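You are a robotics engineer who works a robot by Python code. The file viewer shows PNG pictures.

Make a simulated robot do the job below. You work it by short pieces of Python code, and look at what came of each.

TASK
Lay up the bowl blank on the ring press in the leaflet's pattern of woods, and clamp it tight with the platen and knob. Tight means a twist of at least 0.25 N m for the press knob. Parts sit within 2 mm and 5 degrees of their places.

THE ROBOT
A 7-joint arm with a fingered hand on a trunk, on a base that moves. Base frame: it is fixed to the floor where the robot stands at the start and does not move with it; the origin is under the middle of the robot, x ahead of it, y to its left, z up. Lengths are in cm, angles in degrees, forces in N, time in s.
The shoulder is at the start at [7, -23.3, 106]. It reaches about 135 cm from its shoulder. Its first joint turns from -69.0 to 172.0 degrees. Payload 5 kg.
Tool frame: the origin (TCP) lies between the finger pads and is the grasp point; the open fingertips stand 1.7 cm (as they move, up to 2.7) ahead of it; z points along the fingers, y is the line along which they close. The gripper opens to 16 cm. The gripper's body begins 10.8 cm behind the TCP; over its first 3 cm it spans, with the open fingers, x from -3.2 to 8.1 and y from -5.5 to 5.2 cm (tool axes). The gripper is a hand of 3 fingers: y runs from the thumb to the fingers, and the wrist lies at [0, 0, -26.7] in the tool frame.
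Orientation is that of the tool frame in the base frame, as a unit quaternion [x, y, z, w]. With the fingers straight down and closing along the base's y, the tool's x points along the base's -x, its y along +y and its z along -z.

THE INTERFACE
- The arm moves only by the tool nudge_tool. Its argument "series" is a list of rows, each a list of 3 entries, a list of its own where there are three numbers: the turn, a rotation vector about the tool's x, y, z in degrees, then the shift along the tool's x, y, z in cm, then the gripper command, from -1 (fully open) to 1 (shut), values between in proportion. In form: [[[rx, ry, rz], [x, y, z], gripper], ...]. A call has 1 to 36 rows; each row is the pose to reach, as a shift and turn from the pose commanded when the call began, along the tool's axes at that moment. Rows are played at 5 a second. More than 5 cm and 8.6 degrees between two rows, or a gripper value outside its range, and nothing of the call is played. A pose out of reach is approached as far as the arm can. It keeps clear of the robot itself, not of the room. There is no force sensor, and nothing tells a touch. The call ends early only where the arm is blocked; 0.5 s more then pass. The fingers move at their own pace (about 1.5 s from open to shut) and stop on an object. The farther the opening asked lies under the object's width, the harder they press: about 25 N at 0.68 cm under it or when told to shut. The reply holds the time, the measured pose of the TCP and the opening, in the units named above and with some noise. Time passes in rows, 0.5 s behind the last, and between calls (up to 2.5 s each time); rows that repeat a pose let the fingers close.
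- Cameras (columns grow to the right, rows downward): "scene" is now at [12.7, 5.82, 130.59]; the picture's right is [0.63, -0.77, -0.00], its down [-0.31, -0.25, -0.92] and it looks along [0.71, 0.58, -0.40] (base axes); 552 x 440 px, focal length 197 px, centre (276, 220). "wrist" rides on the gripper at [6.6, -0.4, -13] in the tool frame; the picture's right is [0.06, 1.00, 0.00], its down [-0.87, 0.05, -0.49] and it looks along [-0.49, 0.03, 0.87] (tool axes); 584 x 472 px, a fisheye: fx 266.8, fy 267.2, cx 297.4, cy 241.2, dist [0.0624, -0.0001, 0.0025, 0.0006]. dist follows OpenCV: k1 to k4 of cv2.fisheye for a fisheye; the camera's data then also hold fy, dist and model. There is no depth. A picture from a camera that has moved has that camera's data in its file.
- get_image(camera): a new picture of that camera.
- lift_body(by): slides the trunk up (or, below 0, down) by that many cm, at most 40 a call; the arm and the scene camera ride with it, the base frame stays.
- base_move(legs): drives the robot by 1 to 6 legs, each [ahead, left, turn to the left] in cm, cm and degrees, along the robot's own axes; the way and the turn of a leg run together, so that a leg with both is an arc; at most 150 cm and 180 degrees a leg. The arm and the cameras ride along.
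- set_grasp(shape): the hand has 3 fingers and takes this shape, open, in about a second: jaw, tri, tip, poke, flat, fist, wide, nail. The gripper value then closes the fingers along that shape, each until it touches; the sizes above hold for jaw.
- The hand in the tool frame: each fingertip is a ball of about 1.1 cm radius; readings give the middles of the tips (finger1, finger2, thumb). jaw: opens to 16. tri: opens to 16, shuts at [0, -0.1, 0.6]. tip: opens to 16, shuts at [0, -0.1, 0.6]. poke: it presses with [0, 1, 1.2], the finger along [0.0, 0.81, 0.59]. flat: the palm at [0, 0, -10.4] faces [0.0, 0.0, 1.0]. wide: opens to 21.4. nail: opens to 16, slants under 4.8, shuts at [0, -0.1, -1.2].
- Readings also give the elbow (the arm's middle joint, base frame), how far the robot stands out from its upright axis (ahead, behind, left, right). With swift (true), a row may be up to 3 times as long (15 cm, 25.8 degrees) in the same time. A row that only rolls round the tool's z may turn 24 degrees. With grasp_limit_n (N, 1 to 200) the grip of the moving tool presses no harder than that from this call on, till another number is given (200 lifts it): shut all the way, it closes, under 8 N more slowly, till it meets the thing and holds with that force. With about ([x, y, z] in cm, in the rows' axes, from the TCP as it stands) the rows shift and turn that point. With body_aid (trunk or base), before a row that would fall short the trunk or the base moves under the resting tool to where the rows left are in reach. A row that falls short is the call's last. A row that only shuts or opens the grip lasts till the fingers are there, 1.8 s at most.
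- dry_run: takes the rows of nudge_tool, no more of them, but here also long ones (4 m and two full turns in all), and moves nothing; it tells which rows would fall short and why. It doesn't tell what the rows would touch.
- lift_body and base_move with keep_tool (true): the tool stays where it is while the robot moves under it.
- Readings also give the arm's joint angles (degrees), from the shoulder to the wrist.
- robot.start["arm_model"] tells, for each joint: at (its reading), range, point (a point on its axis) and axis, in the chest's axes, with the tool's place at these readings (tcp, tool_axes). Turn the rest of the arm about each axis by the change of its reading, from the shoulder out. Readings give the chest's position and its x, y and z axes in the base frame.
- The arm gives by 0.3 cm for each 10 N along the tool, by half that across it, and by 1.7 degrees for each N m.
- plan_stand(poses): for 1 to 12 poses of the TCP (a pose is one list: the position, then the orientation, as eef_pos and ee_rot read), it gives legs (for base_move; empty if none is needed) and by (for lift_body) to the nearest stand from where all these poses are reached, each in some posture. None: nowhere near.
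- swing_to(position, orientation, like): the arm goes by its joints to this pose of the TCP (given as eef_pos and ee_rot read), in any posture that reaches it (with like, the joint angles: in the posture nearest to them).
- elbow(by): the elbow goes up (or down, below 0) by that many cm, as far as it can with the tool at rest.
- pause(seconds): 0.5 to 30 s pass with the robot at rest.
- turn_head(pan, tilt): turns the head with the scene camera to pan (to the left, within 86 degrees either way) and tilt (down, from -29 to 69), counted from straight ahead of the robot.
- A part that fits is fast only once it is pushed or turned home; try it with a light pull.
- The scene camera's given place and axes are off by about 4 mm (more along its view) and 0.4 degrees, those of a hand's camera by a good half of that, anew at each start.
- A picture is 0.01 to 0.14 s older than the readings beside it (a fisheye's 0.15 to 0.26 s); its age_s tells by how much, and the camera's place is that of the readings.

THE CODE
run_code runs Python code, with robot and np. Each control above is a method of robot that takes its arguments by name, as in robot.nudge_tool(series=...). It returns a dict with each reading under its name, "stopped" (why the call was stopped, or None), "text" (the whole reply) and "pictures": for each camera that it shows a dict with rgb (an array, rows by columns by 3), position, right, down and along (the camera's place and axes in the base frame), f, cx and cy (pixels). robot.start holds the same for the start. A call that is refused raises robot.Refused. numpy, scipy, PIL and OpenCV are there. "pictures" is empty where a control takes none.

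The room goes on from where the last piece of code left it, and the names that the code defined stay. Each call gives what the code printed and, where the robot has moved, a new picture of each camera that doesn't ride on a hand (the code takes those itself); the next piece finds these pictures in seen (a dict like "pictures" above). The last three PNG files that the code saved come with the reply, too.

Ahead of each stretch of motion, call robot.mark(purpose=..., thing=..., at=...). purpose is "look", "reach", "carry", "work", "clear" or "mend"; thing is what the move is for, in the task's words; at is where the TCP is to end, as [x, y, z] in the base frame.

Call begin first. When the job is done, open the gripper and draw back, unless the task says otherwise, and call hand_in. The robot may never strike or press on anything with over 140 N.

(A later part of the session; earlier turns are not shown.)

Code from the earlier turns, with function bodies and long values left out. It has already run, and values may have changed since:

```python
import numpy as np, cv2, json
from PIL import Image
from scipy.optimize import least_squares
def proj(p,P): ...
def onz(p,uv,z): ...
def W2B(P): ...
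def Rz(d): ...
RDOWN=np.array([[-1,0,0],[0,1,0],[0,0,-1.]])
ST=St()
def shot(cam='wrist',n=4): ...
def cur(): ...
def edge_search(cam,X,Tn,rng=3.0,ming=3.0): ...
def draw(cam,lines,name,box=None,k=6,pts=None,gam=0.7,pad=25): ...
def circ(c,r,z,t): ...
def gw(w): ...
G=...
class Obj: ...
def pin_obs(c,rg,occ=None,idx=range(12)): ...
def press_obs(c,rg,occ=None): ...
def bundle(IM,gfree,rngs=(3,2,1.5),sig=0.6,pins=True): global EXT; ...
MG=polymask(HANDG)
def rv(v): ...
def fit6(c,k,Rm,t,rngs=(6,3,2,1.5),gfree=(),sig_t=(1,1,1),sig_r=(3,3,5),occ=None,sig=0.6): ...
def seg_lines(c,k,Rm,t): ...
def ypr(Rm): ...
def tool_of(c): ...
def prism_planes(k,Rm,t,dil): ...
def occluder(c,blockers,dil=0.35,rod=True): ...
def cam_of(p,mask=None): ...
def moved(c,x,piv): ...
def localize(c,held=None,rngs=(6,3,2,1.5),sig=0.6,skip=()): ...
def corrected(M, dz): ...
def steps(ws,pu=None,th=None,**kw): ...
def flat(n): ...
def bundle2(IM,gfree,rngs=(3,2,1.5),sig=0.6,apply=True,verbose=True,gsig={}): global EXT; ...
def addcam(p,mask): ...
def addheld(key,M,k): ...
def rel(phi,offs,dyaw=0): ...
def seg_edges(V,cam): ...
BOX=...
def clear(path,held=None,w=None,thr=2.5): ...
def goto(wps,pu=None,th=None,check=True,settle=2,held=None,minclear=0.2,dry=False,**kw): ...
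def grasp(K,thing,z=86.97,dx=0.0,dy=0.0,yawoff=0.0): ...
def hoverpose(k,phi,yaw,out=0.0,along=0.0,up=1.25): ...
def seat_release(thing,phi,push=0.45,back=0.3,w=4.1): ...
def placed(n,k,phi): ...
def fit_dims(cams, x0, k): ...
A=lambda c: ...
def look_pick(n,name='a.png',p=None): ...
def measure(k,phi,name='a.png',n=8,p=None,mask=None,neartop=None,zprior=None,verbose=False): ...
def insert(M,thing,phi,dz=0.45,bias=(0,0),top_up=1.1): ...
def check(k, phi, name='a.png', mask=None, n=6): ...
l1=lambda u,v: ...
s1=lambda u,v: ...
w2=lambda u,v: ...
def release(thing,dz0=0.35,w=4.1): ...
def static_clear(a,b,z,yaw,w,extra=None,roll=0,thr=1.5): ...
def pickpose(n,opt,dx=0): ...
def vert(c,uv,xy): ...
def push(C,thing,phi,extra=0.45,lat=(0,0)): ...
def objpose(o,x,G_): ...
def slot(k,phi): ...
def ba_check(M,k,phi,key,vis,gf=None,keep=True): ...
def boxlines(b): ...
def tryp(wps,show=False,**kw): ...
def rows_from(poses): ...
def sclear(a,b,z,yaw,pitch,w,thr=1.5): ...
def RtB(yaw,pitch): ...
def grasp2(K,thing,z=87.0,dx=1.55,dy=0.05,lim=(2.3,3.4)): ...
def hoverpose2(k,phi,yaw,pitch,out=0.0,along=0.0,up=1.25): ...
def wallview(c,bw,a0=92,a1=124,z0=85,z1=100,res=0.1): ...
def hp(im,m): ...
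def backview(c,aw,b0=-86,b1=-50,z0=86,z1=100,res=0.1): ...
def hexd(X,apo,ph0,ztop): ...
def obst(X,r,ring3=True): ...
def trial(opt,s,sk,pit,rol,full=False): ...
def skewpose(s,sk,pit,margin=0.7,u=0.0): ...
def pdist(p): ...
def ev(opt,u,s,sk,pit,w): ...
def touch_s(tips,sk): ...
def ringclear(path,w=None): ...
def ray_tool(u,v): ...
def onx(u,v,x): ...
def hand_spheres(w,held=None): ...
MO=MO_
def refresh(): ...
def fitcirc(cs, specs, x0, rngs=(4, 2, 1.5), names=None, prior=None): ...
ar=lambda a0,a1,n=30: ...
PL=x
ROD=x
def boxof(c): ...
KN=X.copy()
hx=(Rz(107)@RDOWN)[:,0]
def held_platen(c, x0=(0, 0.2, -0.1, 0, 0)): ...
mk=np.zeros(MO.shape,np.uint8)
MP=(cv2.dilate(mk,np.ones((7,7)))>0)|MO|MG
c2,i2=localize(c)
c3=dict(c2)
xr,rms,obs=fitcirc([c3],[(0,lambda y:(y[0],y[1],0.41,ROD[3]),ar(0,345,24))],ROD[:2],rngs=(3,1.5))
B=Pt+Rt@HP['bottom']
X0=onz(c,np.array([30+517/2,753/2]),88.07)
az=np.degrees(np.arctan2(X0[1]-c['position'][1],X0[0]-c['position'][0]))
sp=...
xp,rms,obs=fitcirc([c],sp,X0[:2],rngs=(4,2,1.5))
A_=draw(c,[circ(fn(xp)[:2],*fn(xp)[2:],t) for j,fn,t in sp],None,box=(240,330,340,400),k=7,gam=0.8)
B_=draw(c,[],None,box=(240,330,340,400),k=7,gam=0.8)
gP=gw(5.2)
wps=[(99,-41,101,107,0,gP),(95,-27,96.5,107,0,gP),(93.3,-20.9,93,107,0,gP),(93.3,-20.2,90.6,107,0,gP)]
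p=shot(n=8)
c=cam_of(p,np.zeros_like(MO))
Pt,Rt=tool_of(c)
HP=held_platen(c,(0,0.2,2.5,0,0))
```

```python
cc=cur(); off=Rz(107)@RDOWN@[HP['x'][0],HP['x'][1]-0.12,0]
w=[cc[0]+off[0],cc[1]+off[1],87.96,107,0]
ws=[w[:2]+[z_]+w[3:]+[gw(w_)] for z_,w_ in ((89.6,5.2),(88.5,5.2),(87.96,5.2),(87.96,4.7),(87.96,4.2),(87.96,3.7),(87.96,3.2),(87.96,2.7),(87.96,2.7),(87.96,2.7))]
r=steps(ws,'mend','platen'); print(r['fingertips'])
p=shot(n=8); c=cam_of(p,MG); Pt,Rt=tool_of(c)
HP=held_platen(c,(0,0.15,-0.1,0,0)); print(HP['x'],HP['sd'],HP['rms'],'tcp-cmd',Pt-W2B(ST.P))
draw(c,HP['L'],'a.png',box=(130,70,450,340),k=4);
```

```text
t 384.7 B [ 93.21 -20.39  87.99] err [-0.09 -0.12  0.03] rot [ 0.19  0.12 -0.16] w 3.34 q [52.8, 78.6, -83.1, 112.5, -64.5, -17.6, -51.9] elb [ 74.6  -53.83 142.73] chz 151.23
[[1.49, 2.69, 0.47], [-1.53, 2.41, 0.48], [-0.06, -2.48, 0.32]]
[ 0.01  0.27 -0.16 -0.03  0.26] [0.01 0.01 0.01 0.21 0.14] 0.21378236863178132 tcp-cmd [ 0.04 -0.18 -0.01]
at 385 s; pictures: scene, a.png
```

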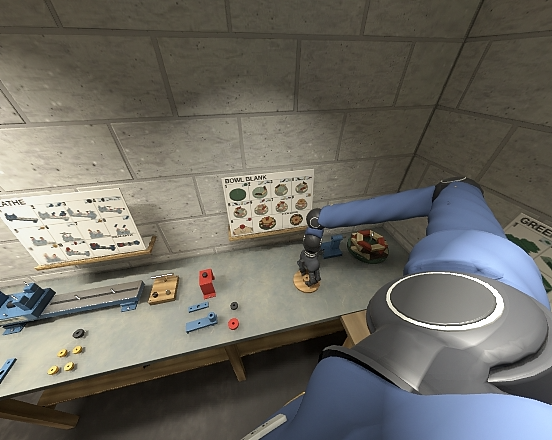

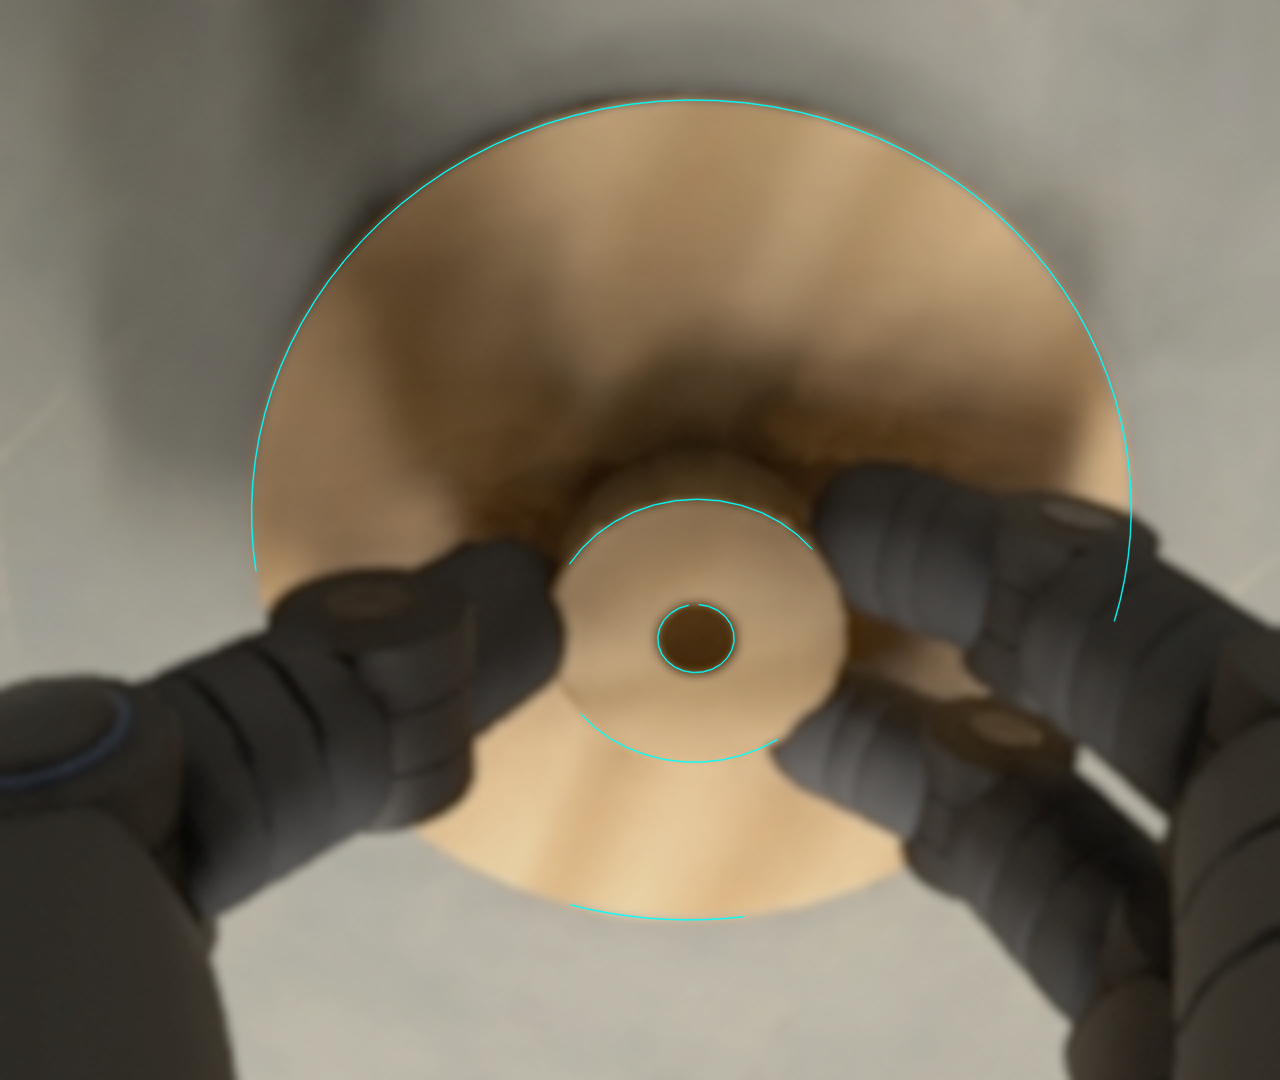

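```python
c=cur()
r=steps([c[:2]+[c[2]+dz]+c[3:] for dz in (0.15,0.4,0.8,1.2,1.5,1.5,1.5,1.5)],'carry','platen'); print(r['fingertips'])
p=shot(n=8); c=cam_of(p,MG); Pt,Rt=tool_of(c)
HP=held_platen(c,HP['x']); print(HP['x'],HP['sd'],HP['rms'],'tcp-cmd',Pt-W2B(ST.P))
draw(c,HP['L'],'a.png',box=(130,70,450,340),k=3);
```

```text
t 386.8 B [ 93.21 -20.18  89.67] err [-0.08  0.09  0.21] rot [ 0.19  0.12 -0.16] w 3.1 q [53.5, 79.3, -82.3, 113.7, -66.0, -17.1, -51.1] elb [ 74.42 -54.17 143.34] chz 151.22
[[1.48, 2.67, 0.62], [-1.49, 2.43, 0.62], [-0.05, -2.55, 0.43]]
[ 0.01  0.28 -0.09 -0.08  0.27] [0.01 0.01 0.01 0.22 0.14] 0.22535313035457524 tcp-cmd [-0.07 -0.2   0.22]
at 387 s; pictures: scene, a.png
```

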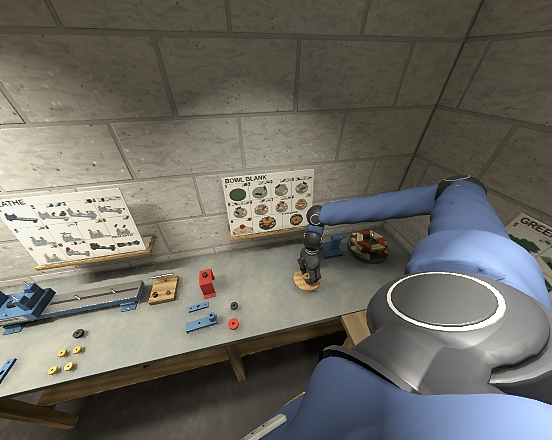

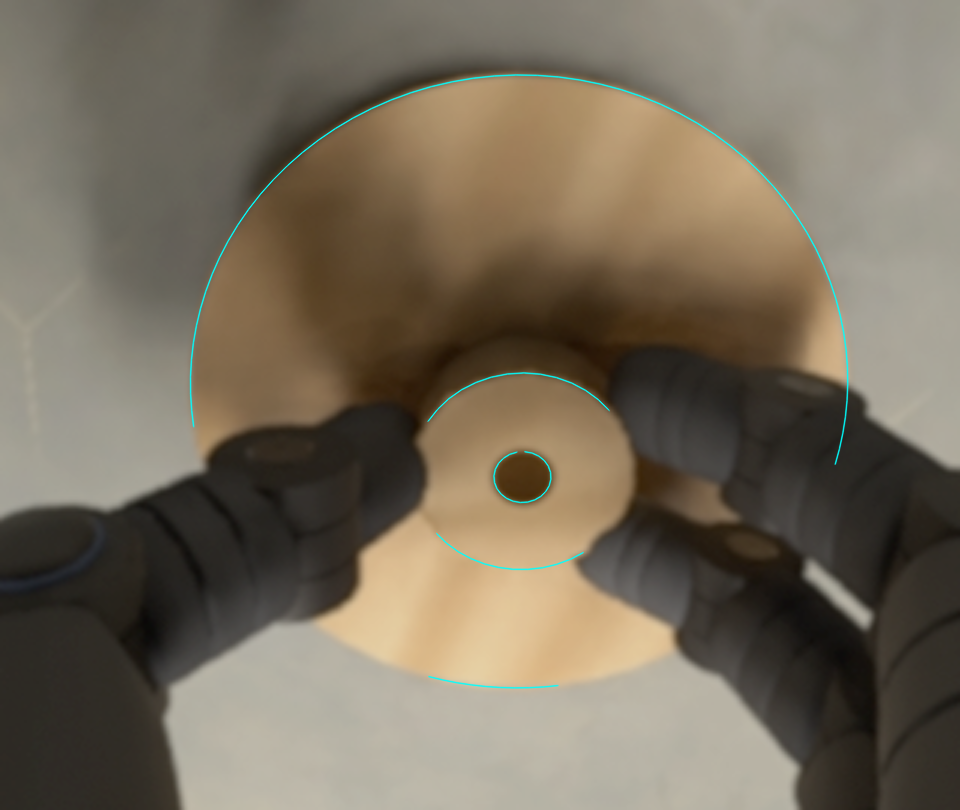

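```python
p=shot(n=8); H2=held_platen(cam_of(p,MG),HP['x']); print(H2['x'])
assert H2['x'][2]<0.0
c=cur(); gH=c[5]
pre=np.array([ROD[0],ROD[1],0])-7.8*hx-Rz(107)@RDOWN@[0,0.27,0]
wps=[(c[0],c[1]-0.5,93,107,0,gH),(95,-28,98.5,107,0,gH),(99,-41,102.3,107,0,gH),(pre[0]-0.06,pre[1]+0.18,102.3,107,0,gH)]
goto(wps,'carry','platen',settle=3,rnd=1.0,step=3.0)
def meas_platen(x0,rod=True,name='a.png'):
    global MP
    p=shot(n=8); c=cam_of(p,MG); HP=held_platen(c,x0); print('held',HP['x'],'rms %.2f'%HP['rms'],'bottom',HP['bottom'])
    mk=np.zeros(MO.shape,np.uint8); cv2.fillConvexPoly(mk,cv2.convexHull(proj(c,np.vstack([HP['full'](),HP['full2']()])).astype(np.int32)),1); MP=(cv2.dilate(mk,np.ones((5,5)))>0)|MO|MG
    c=cam_of(p,MP); c2,i2=localize(c); Pt,Rt=tool_of(c2); print('cam',i2['x'],i2['sd'],'rms %.2f'%i2['rms'],i2['n'],'tcp-cmd',Pt-W2B(ST.P))
    L=[(l-tool_of(c)[0])@tool_of(c)[1]@Rt.T+Pt for l in HP['L']]; xr=ROD[:2]
    if rod:
        c3=dict(c2); c3['mask']=np.zeros_like(MO)
        xr,rms,obs=fitcirc([c3],[(0,lambda y:(y[0],y[1],0.41,ROD[3]),ar(0,345,24))],ROD[:2],rngs=(3,1.5)); print('rod seen at',xr,'rms %.2f'%rms,len(obs[0][2]),'model',ROD[:2])
        L.append(circ(xr,0.41,ROD[3],ar(0,360)))
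    B=Pt+Rt@HP['bottom']; print('hole bottom',B,'off rod',B-np.r_[ROD[:2],ROD[3]],'tilt',ypr(Rt@rv([*HP['x'][3:],0])@RDOWN.T)[:2])
    draw(c2,L,name,box=(30,0,570,420),k=2,pts=i2['m'])
    return dict(HP=HP,B=B,xr=xr,c=c2,Pt=Pt,Rt=Rt,p=p)
MPl=meas_platen(H2['x'])
```

```text
[ 0.01  0.28 -0.09 -0.09  0.29]
clearance {} rows 20
n 20 maxerr 0.00 min margins [110.  52.  65.  29.  13.  98.  81.] end [ 55.  95. -75.  84. -70.   4. -91.]
t 391.0 B [104.27 -55.69 102.44] err [-0.24  0.12  0.14] rot [-0.16  0.03 -0.27] w 3.08 q [54.1, 95.5, -73.6, 85.6, -70.6, 4.1, -90.0] elb [ 63.75 -61.02 152.81] chz 150.93
held [ 0.02  0.28 -0.06  0.54  0.44] rms 0.24 bottom [0.04 0.25 2.94]
cam [ 0.12 -0.11  0.03  0.01  0.07 -0.05] [0.03 0.03 0.03 0.13 0.11 0.11] rms 0.34 285 tcp-cmd [ 0.03 -0.31  0.14]
rod seen at [106.63 -63.69] rms 0.44 24 model [106.59 -63.52]
hole bottom [104.3  -56.23  99.5 ] off rod [-2.29  7.29  1.12] tilt [-0.51  0.57]
at 391 s; pictures: scene, a.png
```

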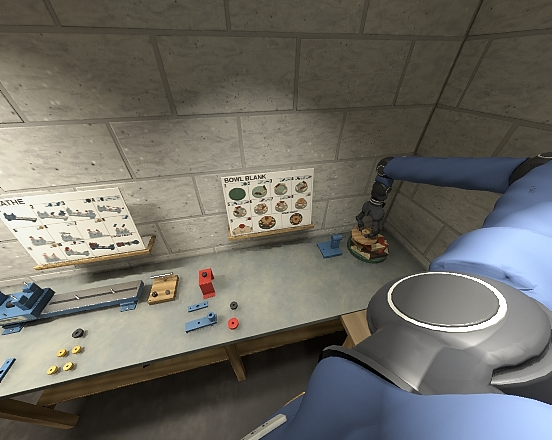

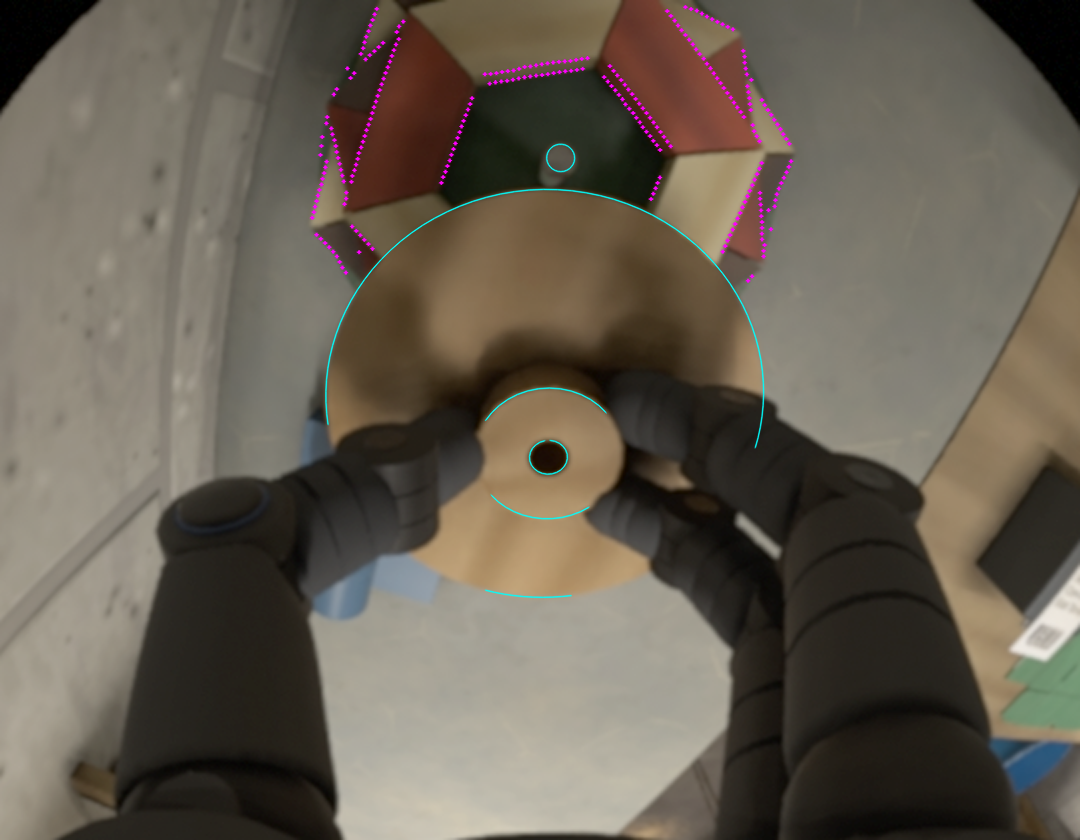

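```python
c=np.array(cur()); d=np.r_[MPl['xr']-MPl['B'][:2],-0.6]; print(d)
tg=c.copy(); tg[:3]+=d
ws=[c+(tg-c)*f_ for f_ in (0.12,0.35,0.62,0.85,0.97,1,1,1,1)]
steps(ws,'carry','platen')
MPl0=MPl; MPl=meas_platen(MPl0['HP']['x'],rod=False)
```

```text
[ 2.32 -7.45 -0.6 ]
t 392.9 B [106.74 -63.36 101.83] err [-0.09 -0.11  0.13] rot [-0.16  0.03 -0.27] w 3.08 q [52.4, 93.4, -72.5, 73.1, -71.0, 7.1, -100.0] elb [ 65.31 -60.35 151.54] chz 150.93
held [ 0.01  0.28 -0.05  0.42  0.45] rms 0.29 bottom [0.03 0.26 2.95]
cam [ 0.09 -0.06 -0.17  0.13  0.04 -0.06] [0.03 0.03 0.05 0.13 0.13 0.11] rms 0.29 171 tcp-cmd [ 0.08 -0.25 -0.04]
hole bottom [106.68 -63.62  98.7 ] off rod [ 0.09 -0.1   0.32] tilt [-0.49  0.53]
at 393 s; pictures: scene, a.png
```

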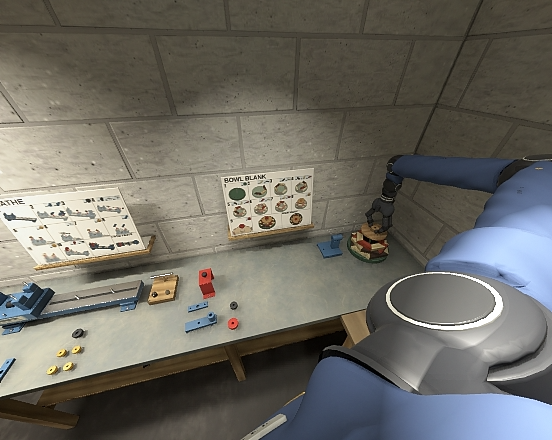

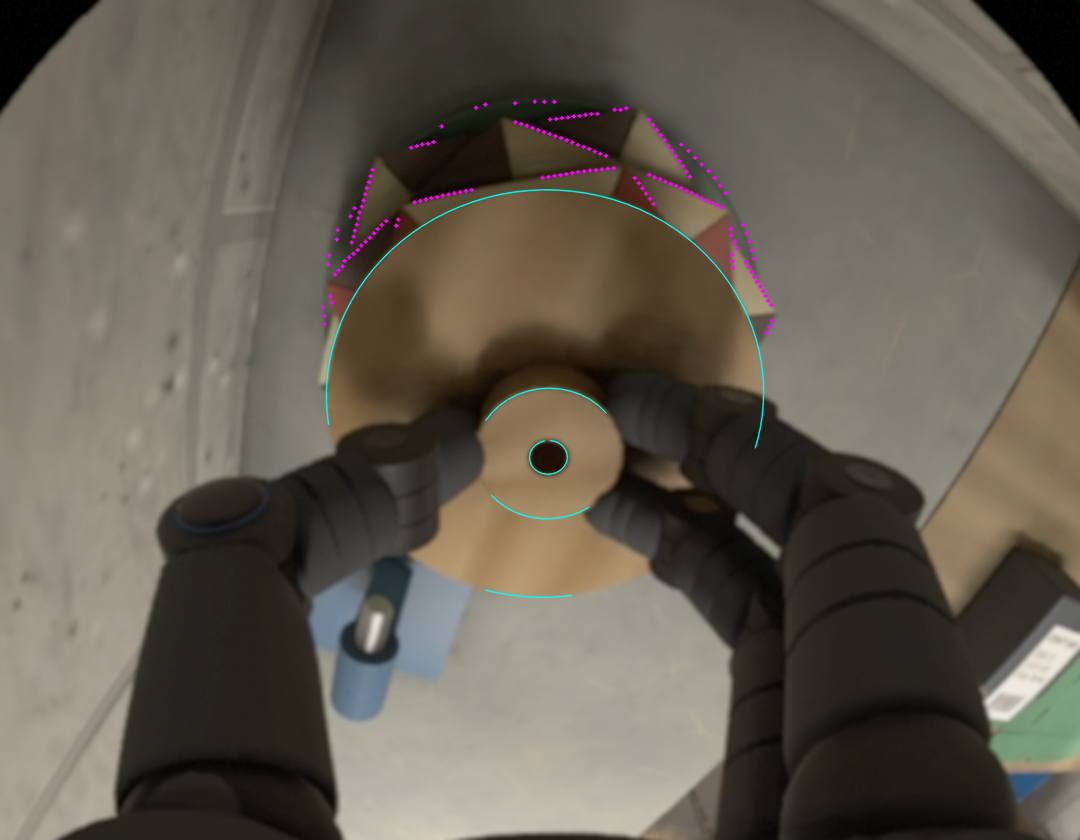

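```python
c=np.array(cur())
ws=[c+[-0.07,0.02,dz,0,0,0] for dz in (-0.1,-0.35,-0.6,-0.85,-1.0,-1.0,-1.0,-1.0)]
r=steps(ws,'work','platen'); print(r['fingertips'])
MPl=meas_platen(MPl['HP']['x'],rod=False)
```

```text
t 394.6 B [106.69 -63.3  100.87] err [-0.07 -0.07  0.17] rot [-0.16  0.03 -0.27] w 3.08 q [51.7, 93.0, -72.9, 72.8, -69.9, 7.4, -99.8] elb [ 65.36 -60.1  151.59] chz 150.89
[[1.48, 2.67, 0.62], [-1.49, 2.43, 0.62], [-0.05, -2.55, 0.43]]
held [ 0.01  0.28 -0.05  0.39  0.39] rms 0.27 bottom [0.03 0.26 2.95]
cam [ 0.08 -0.14 -0.13  0.18  0.06  0.01] [0.03 0.02 0.04 0.13 0.12 0.1 ] rms 0.29 184 tcp-cmd [ 0.15 -0.29 -0.02]
hole bottom [106.67 -63.63  97.73] off rod [ 0.08 -0.11 -0.65] tilt [-0.44  0.32]
at 395 s; pictures: scene, a.png
```

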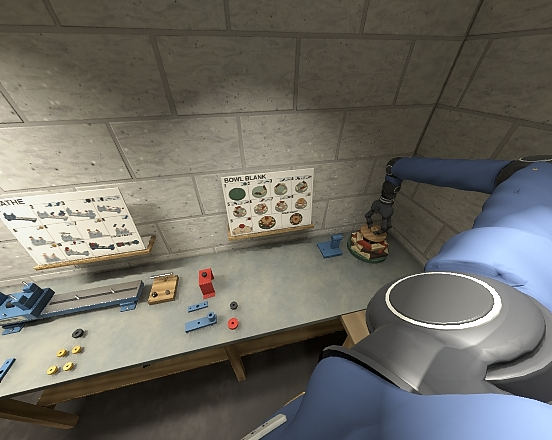

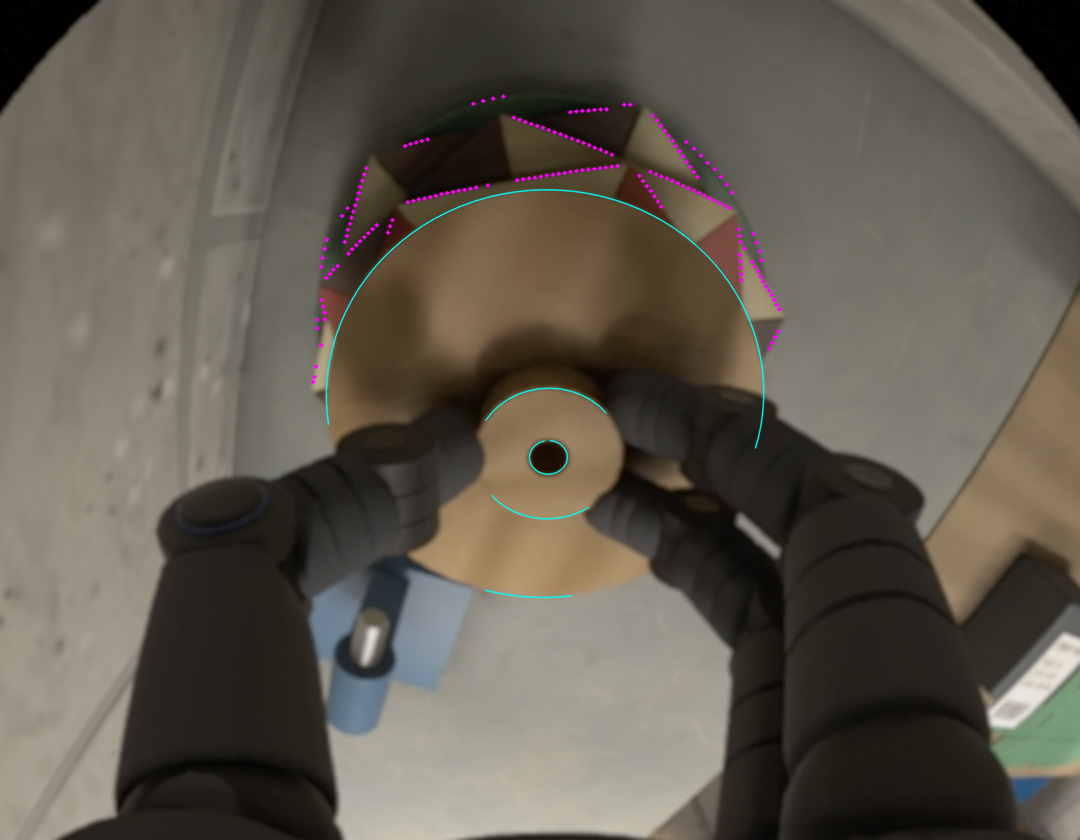

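```python
c=np.array(cur())
ws=[c+[0,0.02*min(1,-dz/2),dz,0,0,0] for dz in (-0.5,-1.4,-2.4,-3.3,-3.9,-4.25,-4.5,-4.6,-4.6,-4.6,-4.6)]
r=steps(ws,'work','platen'); print(r['fingertips'])
MPl=meas_platen(MPl['HP']['x'],rod=False)
print('platen bottom over ring 3 top: %.2f'%(MPl['B'][2]-slot(3,0)[1][2]-G['h3']))
draw(MPl['c'],[circ(ROD[:2],0.41,ROD[3],ar(0,360))],'b.png',box=(250,180,360,290),k=8,gam=0.7);
```

```text
t 396.9 B [106.79 -63.19  96.53] err [0.03 0.03 0.43] rot [-0.1  -0.06 -0.27] w 3.0 q [49.0, 91.2, -74.8, 71.1, -65.2, 8.3, -99.3] elb [ 66.93 -59.45 150.27] chz 150.83
[[1.48, 2.67, 0.62], [-1.49, 2.43, 0.62], [-0.05, -2.55, 0.43]]
held [ 0.03  0.22 -0.1  -0.26 -0.06] rms 0.27 bottom [0.03 0.23 2.9 ]
cam [-0.04 -0.13  0.11  0.36  0.03  0.07] [0.01 0.01 0.02 0.1  0.09 0.07] rms 0.31 294 tcp-cmd [ 0.12 -0.27  0.4 ]
hole bottom [106.67 -63.57  93.6 ] off rod [ 0.08 -0.04 -4.78] tilt [ 0.04 -0.31]
platen bottom over ring 3 top: 0.24
at 397 s; pictures: scene, a.png, b.png
```

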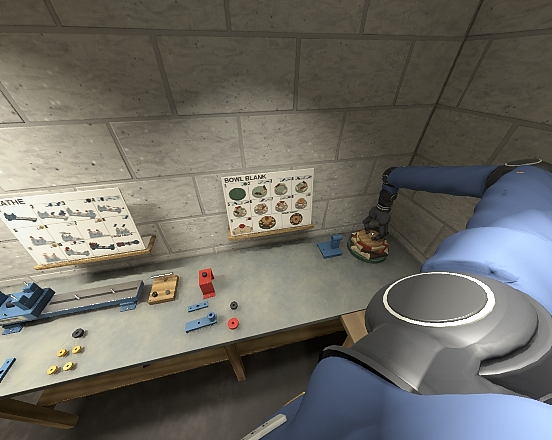

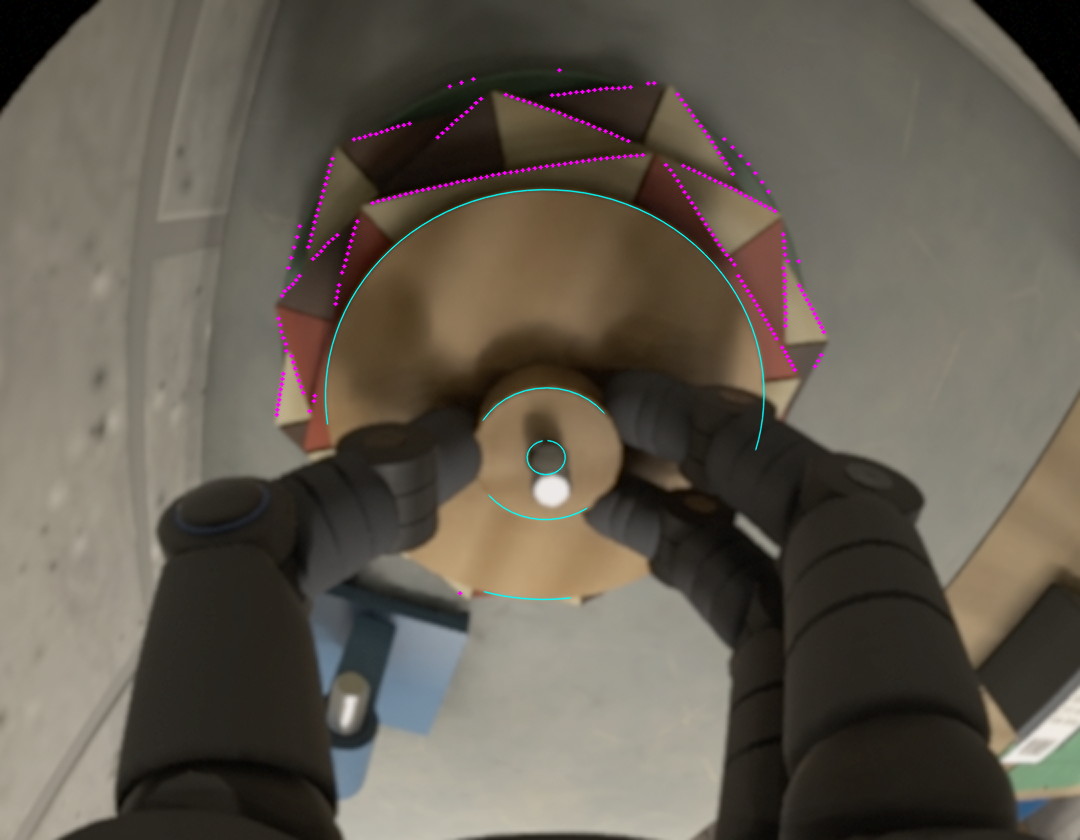

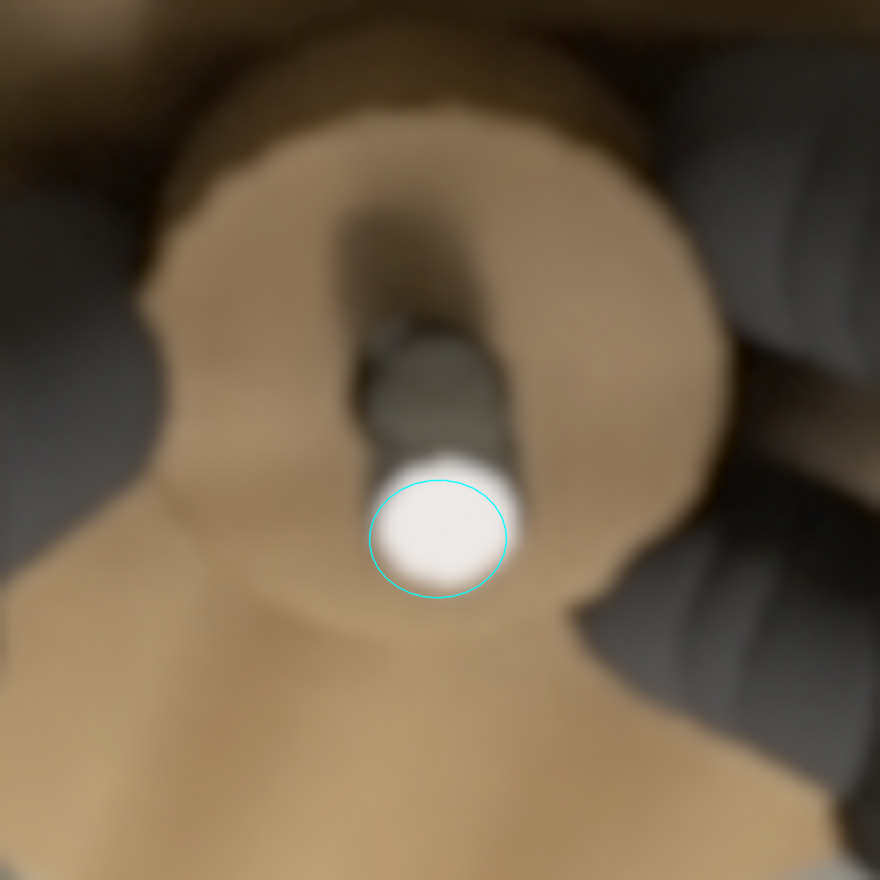

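```python
c=np.array(cur()); gO=gw(5.4)
a_=c.copy(); a_[2]+=0.3; b_=a_.copy(); b_[5]=gO
steps([a_,b_],'clear','platen')
p=shot(n=8); P_seat=p; c1=cam_of(p,MO); Pt,Rt=tool_of(c1); H1=held_platen(c1,MPl['HP']['x'])
ctr=Pt+Rt@H1['x'][:3]; c3=dict(c1); c3['mask']=np.zeros_like(MO)
xr,rms,obs=fitcirc([c3],[(0,lambda y:(y[0],y[1],y[2],ctr[2]+1.78),ar(0,345,24))],[ctr[0],ctr[1],0.42],rngs=(3,1.5)); print('hub top',ctr,H1['x'],'rod',xr,rms,'rod-hub',xr[:2]-ctr[:2],'tcp-cmd',Pt-W2B(ST.P))
draw(c1,H1['L']+[circ(xr[:2],xr[2],ctr[2]+1.78,ar(0,360))],'a.png',box=(130,70,450,340),k=3)
BOX['blackknob']=(85.2,88.9,14.7,18.4,85,88.2)
c=cur(); gK=gw(5.8)
wps=[(c[0],c[1],99.3,107,0,gO),(c[0]-1.2,c[1]+4,100.6,107,0,gO),(97,-44,100.5,110,0,gO),(88,-20,99,118,0,gK),(81,6,96,130,0,gK),(KN[0],KN[1]-1,92.5,135,0,gK),(KN[0],KN[1],90.3,135,0,gK)]
goto(wps,dry=True,settle=3,rnd=0.6,minclear=0.3,step=4.4)
```

```text
t 398.2 B [106.81 -63.26  96.45] err [ 0.05 -0.04  0.05] rot [-0.16  0.03 -0.27] w 5.47 q [48.9, 91.2, -74.8, 71.3, -65.3, 8.3, -99.3] elb [ 66.53 -59.62 149.97] chz 150.94
hub top [106.71 -63.43  96.47] [-0.01  0.16 -0.09 -0.07 -0.05] rod [106.62 -63.46   0.42] 0.10998078447907438 rod-hub [-0.1  -0.04] tcp-cmd [ 0.11 -0.17 -0.02]
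clearance {'banjopost': (2.27, 21), 'rod': (2.13, 1)} rows 25
n 25 maxerr 0.00 min margins [89. 50. 32. 14.  2. 93. 73.] end [  81.   37. -115.  121.  -68.  -21.  -28.]
at 398 s; pictures: scene, a.png
```

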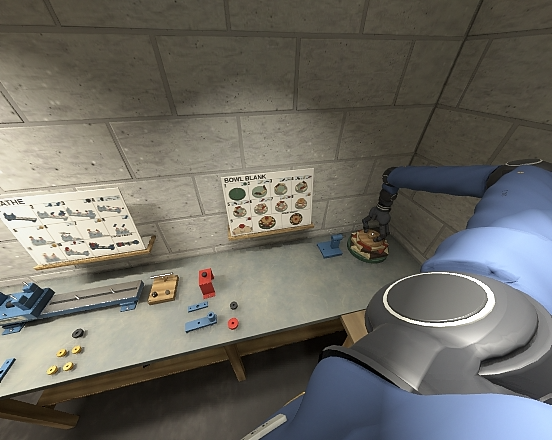

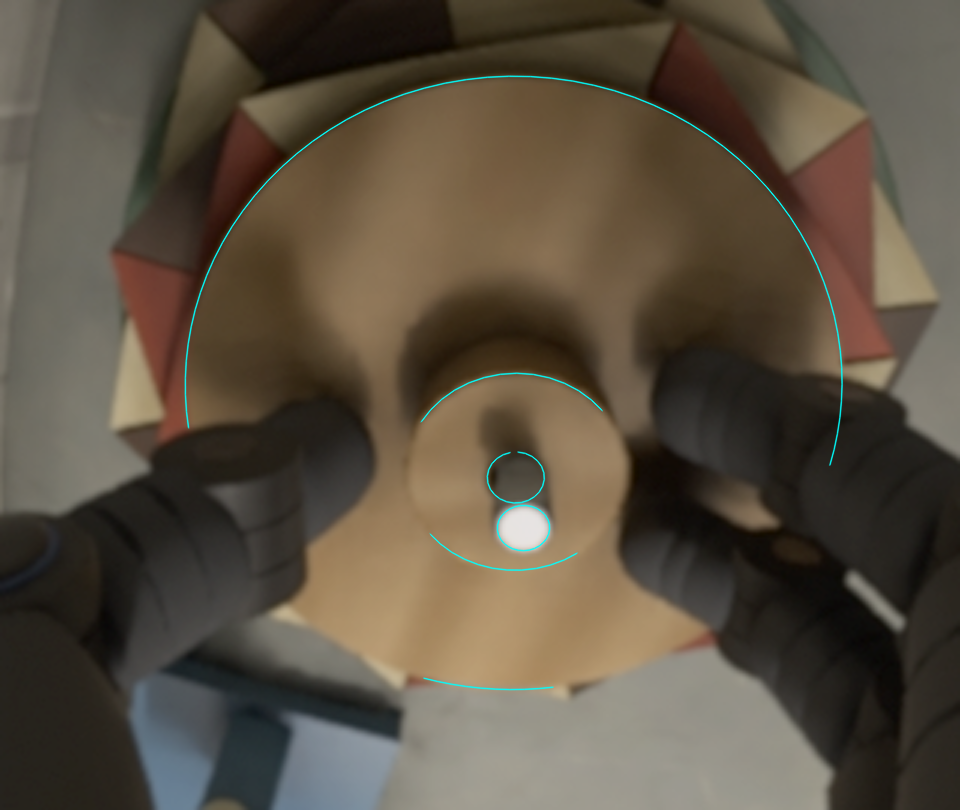

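```python
RODHUB=xr[:2]-ctr[:2]
wps=[(c[0],c[1],99.3,107,0,gO),(c[0]-1.2,c[1]+4,100.6,107,0,gO),(96,-44,100,110,0,gO),(88,-20,96.5,118,0,gK),(81,6,94,130,0,gK),(KN[0],KN[1]-1,92.3,135,0,gK),(KN[0],KN[1],90.3,135,0,gK)]
goto(wps,'reach','red press knob',settle=3,rnd=0.6,minclear=0.3,step=4.4)
KG=dict(R=2.2,rh=0.48,hb=1.4,H=2.2)
def knob_fit(c,x0,free=False,tilt=1.0,arcs=((0,355,60),),side=True):
    Pt,Rt=tool_of(c); x=np.r_[x0,KG['R'],KG['rh']]
    def pts(y,kind,t):
        r_,dz={'top':(y[5],0),'hole':(y[6],0),'low':(y[5],KG['hb'])}[kind]
        return (np.c_[r_*np.cos(t),r_*np.sin(t),np.full(len(t),dz)]@rv([y[3],y[4],0]).T+y[:3])@Rt.T+Pt
    specs=[('top',ar(*a_)) for a_ in arcs]+[('hole',ar(0,345,24))]+([('low',ar(-35,35,12))] if side else [])
    for rg in (6,3,2,1.5):
        obs=[]
        for kind,t in specs:
            Xc=pts(x,kind,t); m,nr,ok,g_=edge_search(c,Xc,pts(x,kind,t+0.01)-Xc,min(rg,3) if kind=='low' else rg); obs.append((kind,t[ok],m[ok],nr[ok],np.minimum(1,g_[ok]/8)*(0.0 if kind=='low' else 1)))
        def f(y):
            r=np.concatenate([((proj(c,pts(y,kind,t))-m)*nr).sum(1)*w for kind,t,m,nr,w in obs if len(t)]); s_=0.3*rg
            return np.r_[np.sign(r)*np.sqrt(np.log1p((r/s_)**2))*s_/0.6,y[3:5]/tilt,(y[2]-x0[2])/(0.01 if free else 0.5),(y[5]-KG['R'])/(1 if free else .003),(y[6]-KG['rh'])/(1 if free else .02)]
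        rr=least_squares(f,x); x=rr.x
    sd=np.sqrt(np.diag(np.linalg.inv(rr.jac.T@rr.jac)))
    return dict(x=x,sd=sd,rms=np.sqrt(np.mean(rr.fun**2))*0.6,L=[pts(x,kind,t) for kind,t in specs],bottom=x[:3]+rv([x[3],x[4],0])@[0,0,KG['H']],m=np.vstack([o[2] for o in obs]))
p=shot(n=8); P_knob=p; c=cam_of(p,np.zeros_like(MO)); Pt,Rt=tool_of(c)
HK=knob_fit(c,np.array([0,0,Pt[2]-KN[2],0,0]),free=True,tilt=0.1); print(HK['x'],HK['rms'],'tcp-cmd',Pt-W2B(ST.P),'at',Pt+Rt@HK['x'][:3])
draw(c,HK['L'],'a.png',box=(130,70,450,340),k=4);
```

```text
clearance {'banjopost': (2.27, 21), 'rod': (2.13, 1)} rows 25
n 25 maxerr 0.00 min margins [89. 49. 33. 16.  3. 92. 73.] end [  81.   37. -114.  121.  -68.  -21.  -28.]
t 403.8 B [78.82 17.28 90.48] err [0.01 0.1  0.18] rot [ 0.24  0.09 -0.13] w 5.79 q [79.0, 38.2, -110.8, 121.8, -70.5, -21.8, -27.9] elb [ 94.9  -19.66 140.85] chz 150.82
[-0.23 -0.04  3.21  0.    0.01  2.18  0.53] 0.26120950185406855 tcp-cmd [ 0.11 -0.19  0.15] at [78.77 17.19 87.24]
at 404 s; pictures: scene, a.png
```

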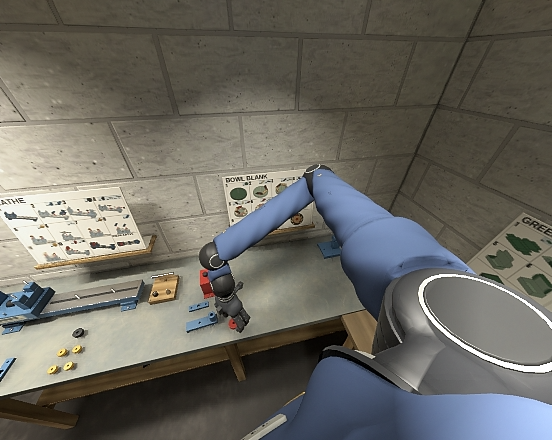

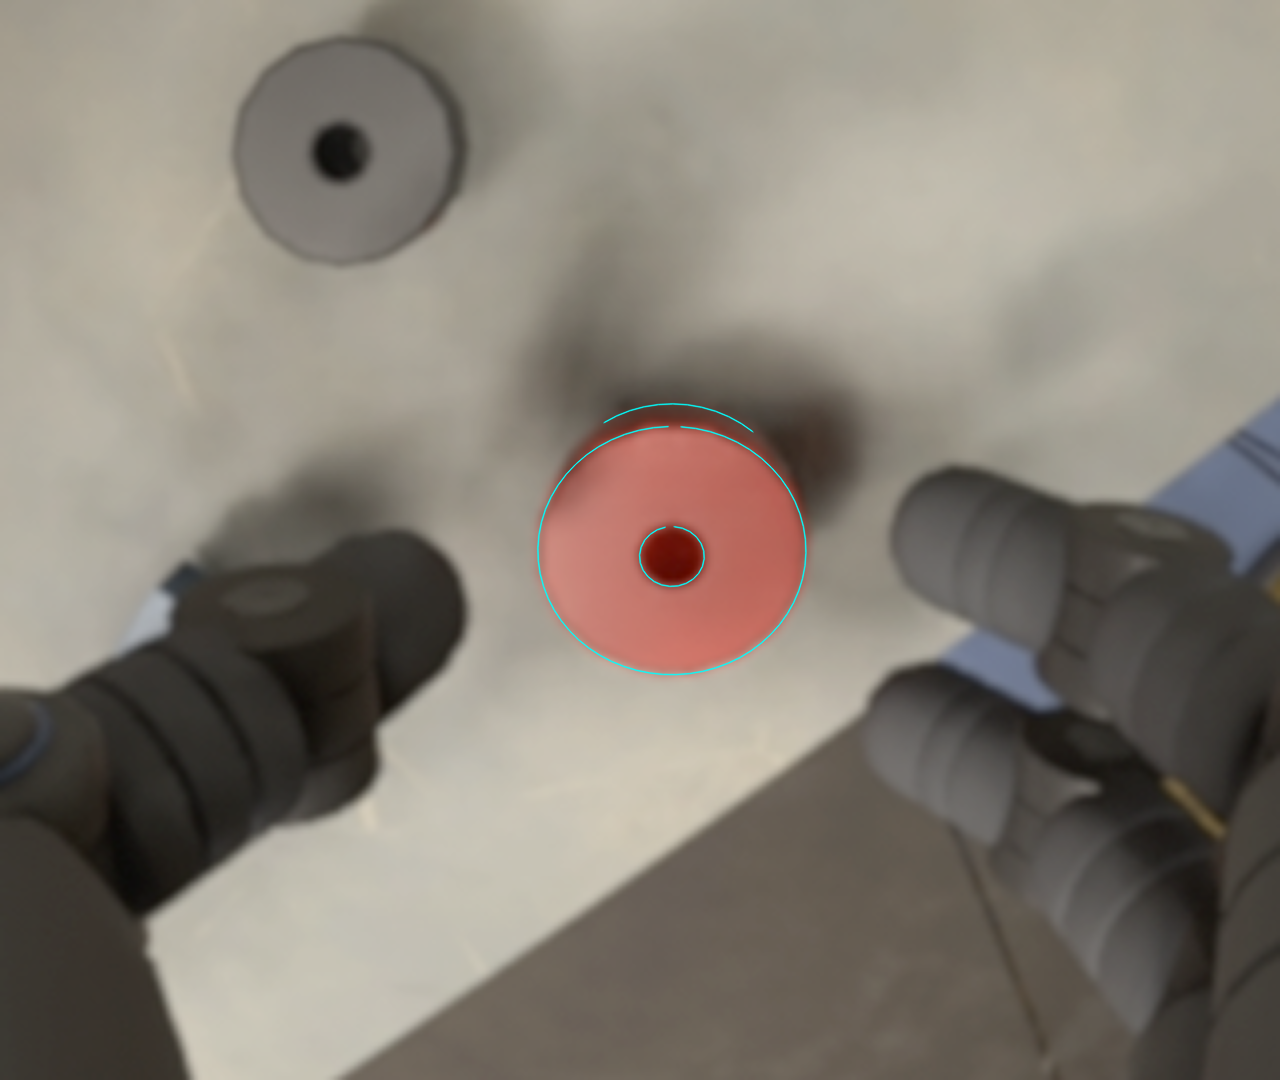

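```python
KG['R']=2.18; KG['rh']=0.53
cc=cur(); off=Rz(135)@RDOWN@[HK['x'][0],HK['x'][1]-0.15,0]
w=[cc[0]+off[0],cc[1]+off[1],86.88,135,0]
ws=[w[:2]+[z_]+w[3:]+[gw(w_)] for z_,w_ in ((89.3,5.8),(88,5.8),(87.1,5.8),(86.88,5.4),(86.88,4.9),(86.88,4.4),(86.88,3.9),(86.88,3.5),(86.88,3.1),(86.88,3.1),(86.88,3.1))]
r=steps(ws,'reach','red press knob'); print(r['fingertips'])
c=cur()
r=steps([c[:2]+[c[2]+dz]+c[3:] for dz in (0.2,0.6,1.2,1.8,2.0,2.0,2.0)],'carry','red press knob'); print(r['fingertips'])
ARC=((-70,25,22),(40,75,6),(80,100,6),(160,240,18))
p=shot(n=8); c=cam_of(p,np.zeros_like(MO))
HK=knob_fit(c,np.array([0,0.25,-0.2,0,0]),arcs=ARC); print(HK['x'],HK['sd'],HK['rms'],HK['bottom'])
draw(c,HK['L'],'a.png',box=(210,140,400,310),k=6,pts=HK['m']);
```

```text
t 406.8 B [78.76 17.36 87.03] err [-0.02 -0.11  0.15] rot [ 0.24  0.09 -0.13] w 3.74 q [76.2, 37.5, -111.4, 119.0, -68.4, -23.9, -30.3] elb [ 94.27 -19.22 138.44] chz 150.82
[[1.43, 2.85, 0.48], [-1.46, 2.76, 0.57], [-0.04, -2.74, 0.38]]
t 408.7 B [78.73 17.39 88.99] err [-0.05 -0.08  0.11] rot [ 0.24  0.09 -0.13] w 3.63 q [77.5, 37.8, -110.7, 120.5, -69.9, -22.8, -28.9] elb [ 94.56 -19.38 139.61] chz 150.82
[[1.53, 2.86, 0.62], [-1.47, 2.79, 0.57], [-0.04, -2.71, 0.36]]
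[-0.12  0.31 -0.17  0.33  0.72  2.18  0.53] [0.03 0.01 0.06 0.68 0.62 0.   0.01] 0.21223631973314544 [-0.09  0.3   2.03]
at 409 s; pictures: scene, a.png
```

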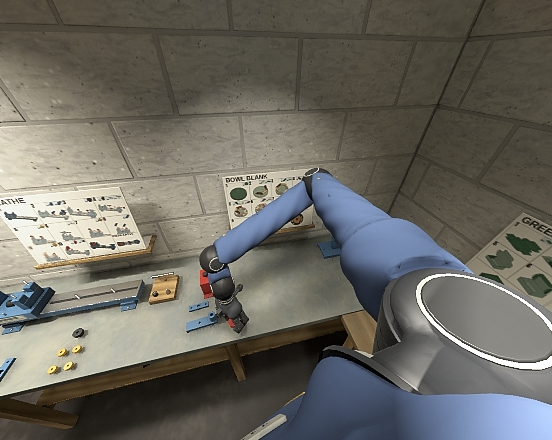

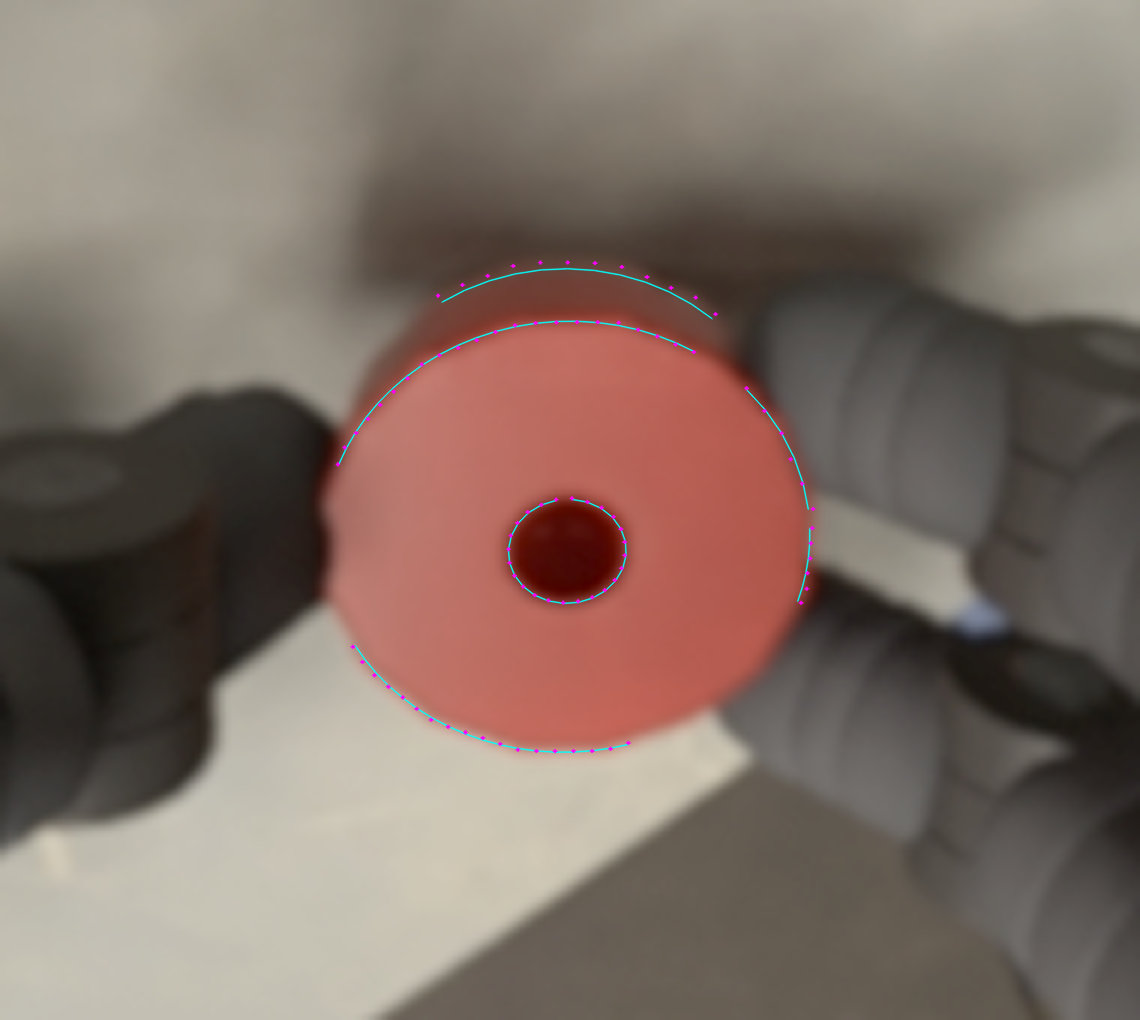

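```python
c=cur(); gH=c[5]; Y0=170; Rh=Rz(Y0)@RDOWN
pre=np.array([ROD[0],ROD[1],0])-Rh@[2.6-0.09,0.3,0]
wps=[(c[0]+0.3,c[1]-1.5,92.5,136,0,gH),(82,4,95,140,0,gH),(88,-20,97,150,0,gH),(94,-44,100,162,0,gH),(99.5,-58,101.2,169,0,gH),(pre[0]-0.1,pre[1]+0.2,101.15,Y0,0,gH)]
goto(wps,'carry','red press knob',settle=3,rnd=0.9,minclear=0.3,step=4.0)
def meas_knob(x0,rod=True,name='a.png',box=(130,40,450,340),k=3):
    p=shot(n=8); c0=cam_of(p,np.zeros_like(MO)); HK=knob_fit(c0,x0[:5],arcs=ARC); Pt,Rt=tool_of(c0)
    print('held',HK['x'][:5],'rms %.2f'%HK['rms'],'bottom',HK['bottom'])
    yx=np.degrees(np.arctan2(Rt[1,0],Rt[0,0]))
    sp=[(0,lambda y:(y[0],y[1],6.8,y[2]),ar(yx-88,yx+88,70))]
    xd,rms,obs=fitcirc([c0],sp,[ROD[0]-RODHUB[0],ROD[1]-RODHUB[1],94.55],rngs=(6,3,1.5)); print('disc',xd,'rms %.2f'%rms,len(obs[0][2]),'tcp-cmd',Pt-W2B(ST.P))
    rodp=np.r_[xd[:2]+RODHUB,xd[2]+3.78]; L=HK['L']+[circ(xd[:2],6.8,xd[2],ar(yx-88,yx+88,70))]; B=Pt+Rt@HK['bottom']; xr=None
    if rod:
        xr,rms,obs=fitcirc([c0],[(0,lambda y:(y[0],y[1],y[2],rodp[2]),ar(0,345,24))],[rodp[0],rodp[1],0.42],rngs=(3,1.5)); print('rod seen',xr,'rms %.2f'%rms,len(obs[0][2]),'from disc',rodp)
        L.append(circ(xr[:2],xr[2],rodp[2],ar(0,360)))
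    print('knob bottom - rod top',B-rodp,'in tool',Rt.T@(B-rodp),'tilt',ypr(Rt@rv([*HK['x'][3:5],0])@RDOWN.T)[:2])
    if name: draw(c0,L,name,box=box,k=k)
    return dict(HK=HK,B=B,xr=xr,rodp=rodp,c=c0,Pt=Pt,Rt=Rt,p=p,xd=xd)
MK=meas_knob(HK['x'])
```

```text
clearance {'rod': (1.8, 26)} rows 27
n 27 maxerr 0.00 min margins [72. 46. 24. 15. 11. 93.  9.] end [  83.   95. -102.   76.  -72.    5. -163.]
t 414.9 B [104.   -62.61 101.33] err [-0.07 -0.02  0.18] rot [-0.25 -0.26 -0.37] w 3.52 q [85.4, 96.1, -102.9, 77.7, -72.7, 3.6, -162.1] elb [ 62.33 -61.8  150.31] chz 150.87
held [-0.15  0.3  -0.08  0.84  0.28] rms 0.27 bottom [-0.13  0.26  2.12]
disc [106.7  -63.39  94.61] rms 0.16 69 tcp-cmd [ 0.09 -0.13  0.15]
rod seen [106.55 -63.52   0.43] rms 0.33 22 from disc [106.61 -63.42  98.39]
knob bottom - rod top [-2.62  0.45  0.79] in tool [-2.65  0.02 -0.8 ] tilt [-0.66  0.57]
at 415 s; pictures: scene, a.png
```

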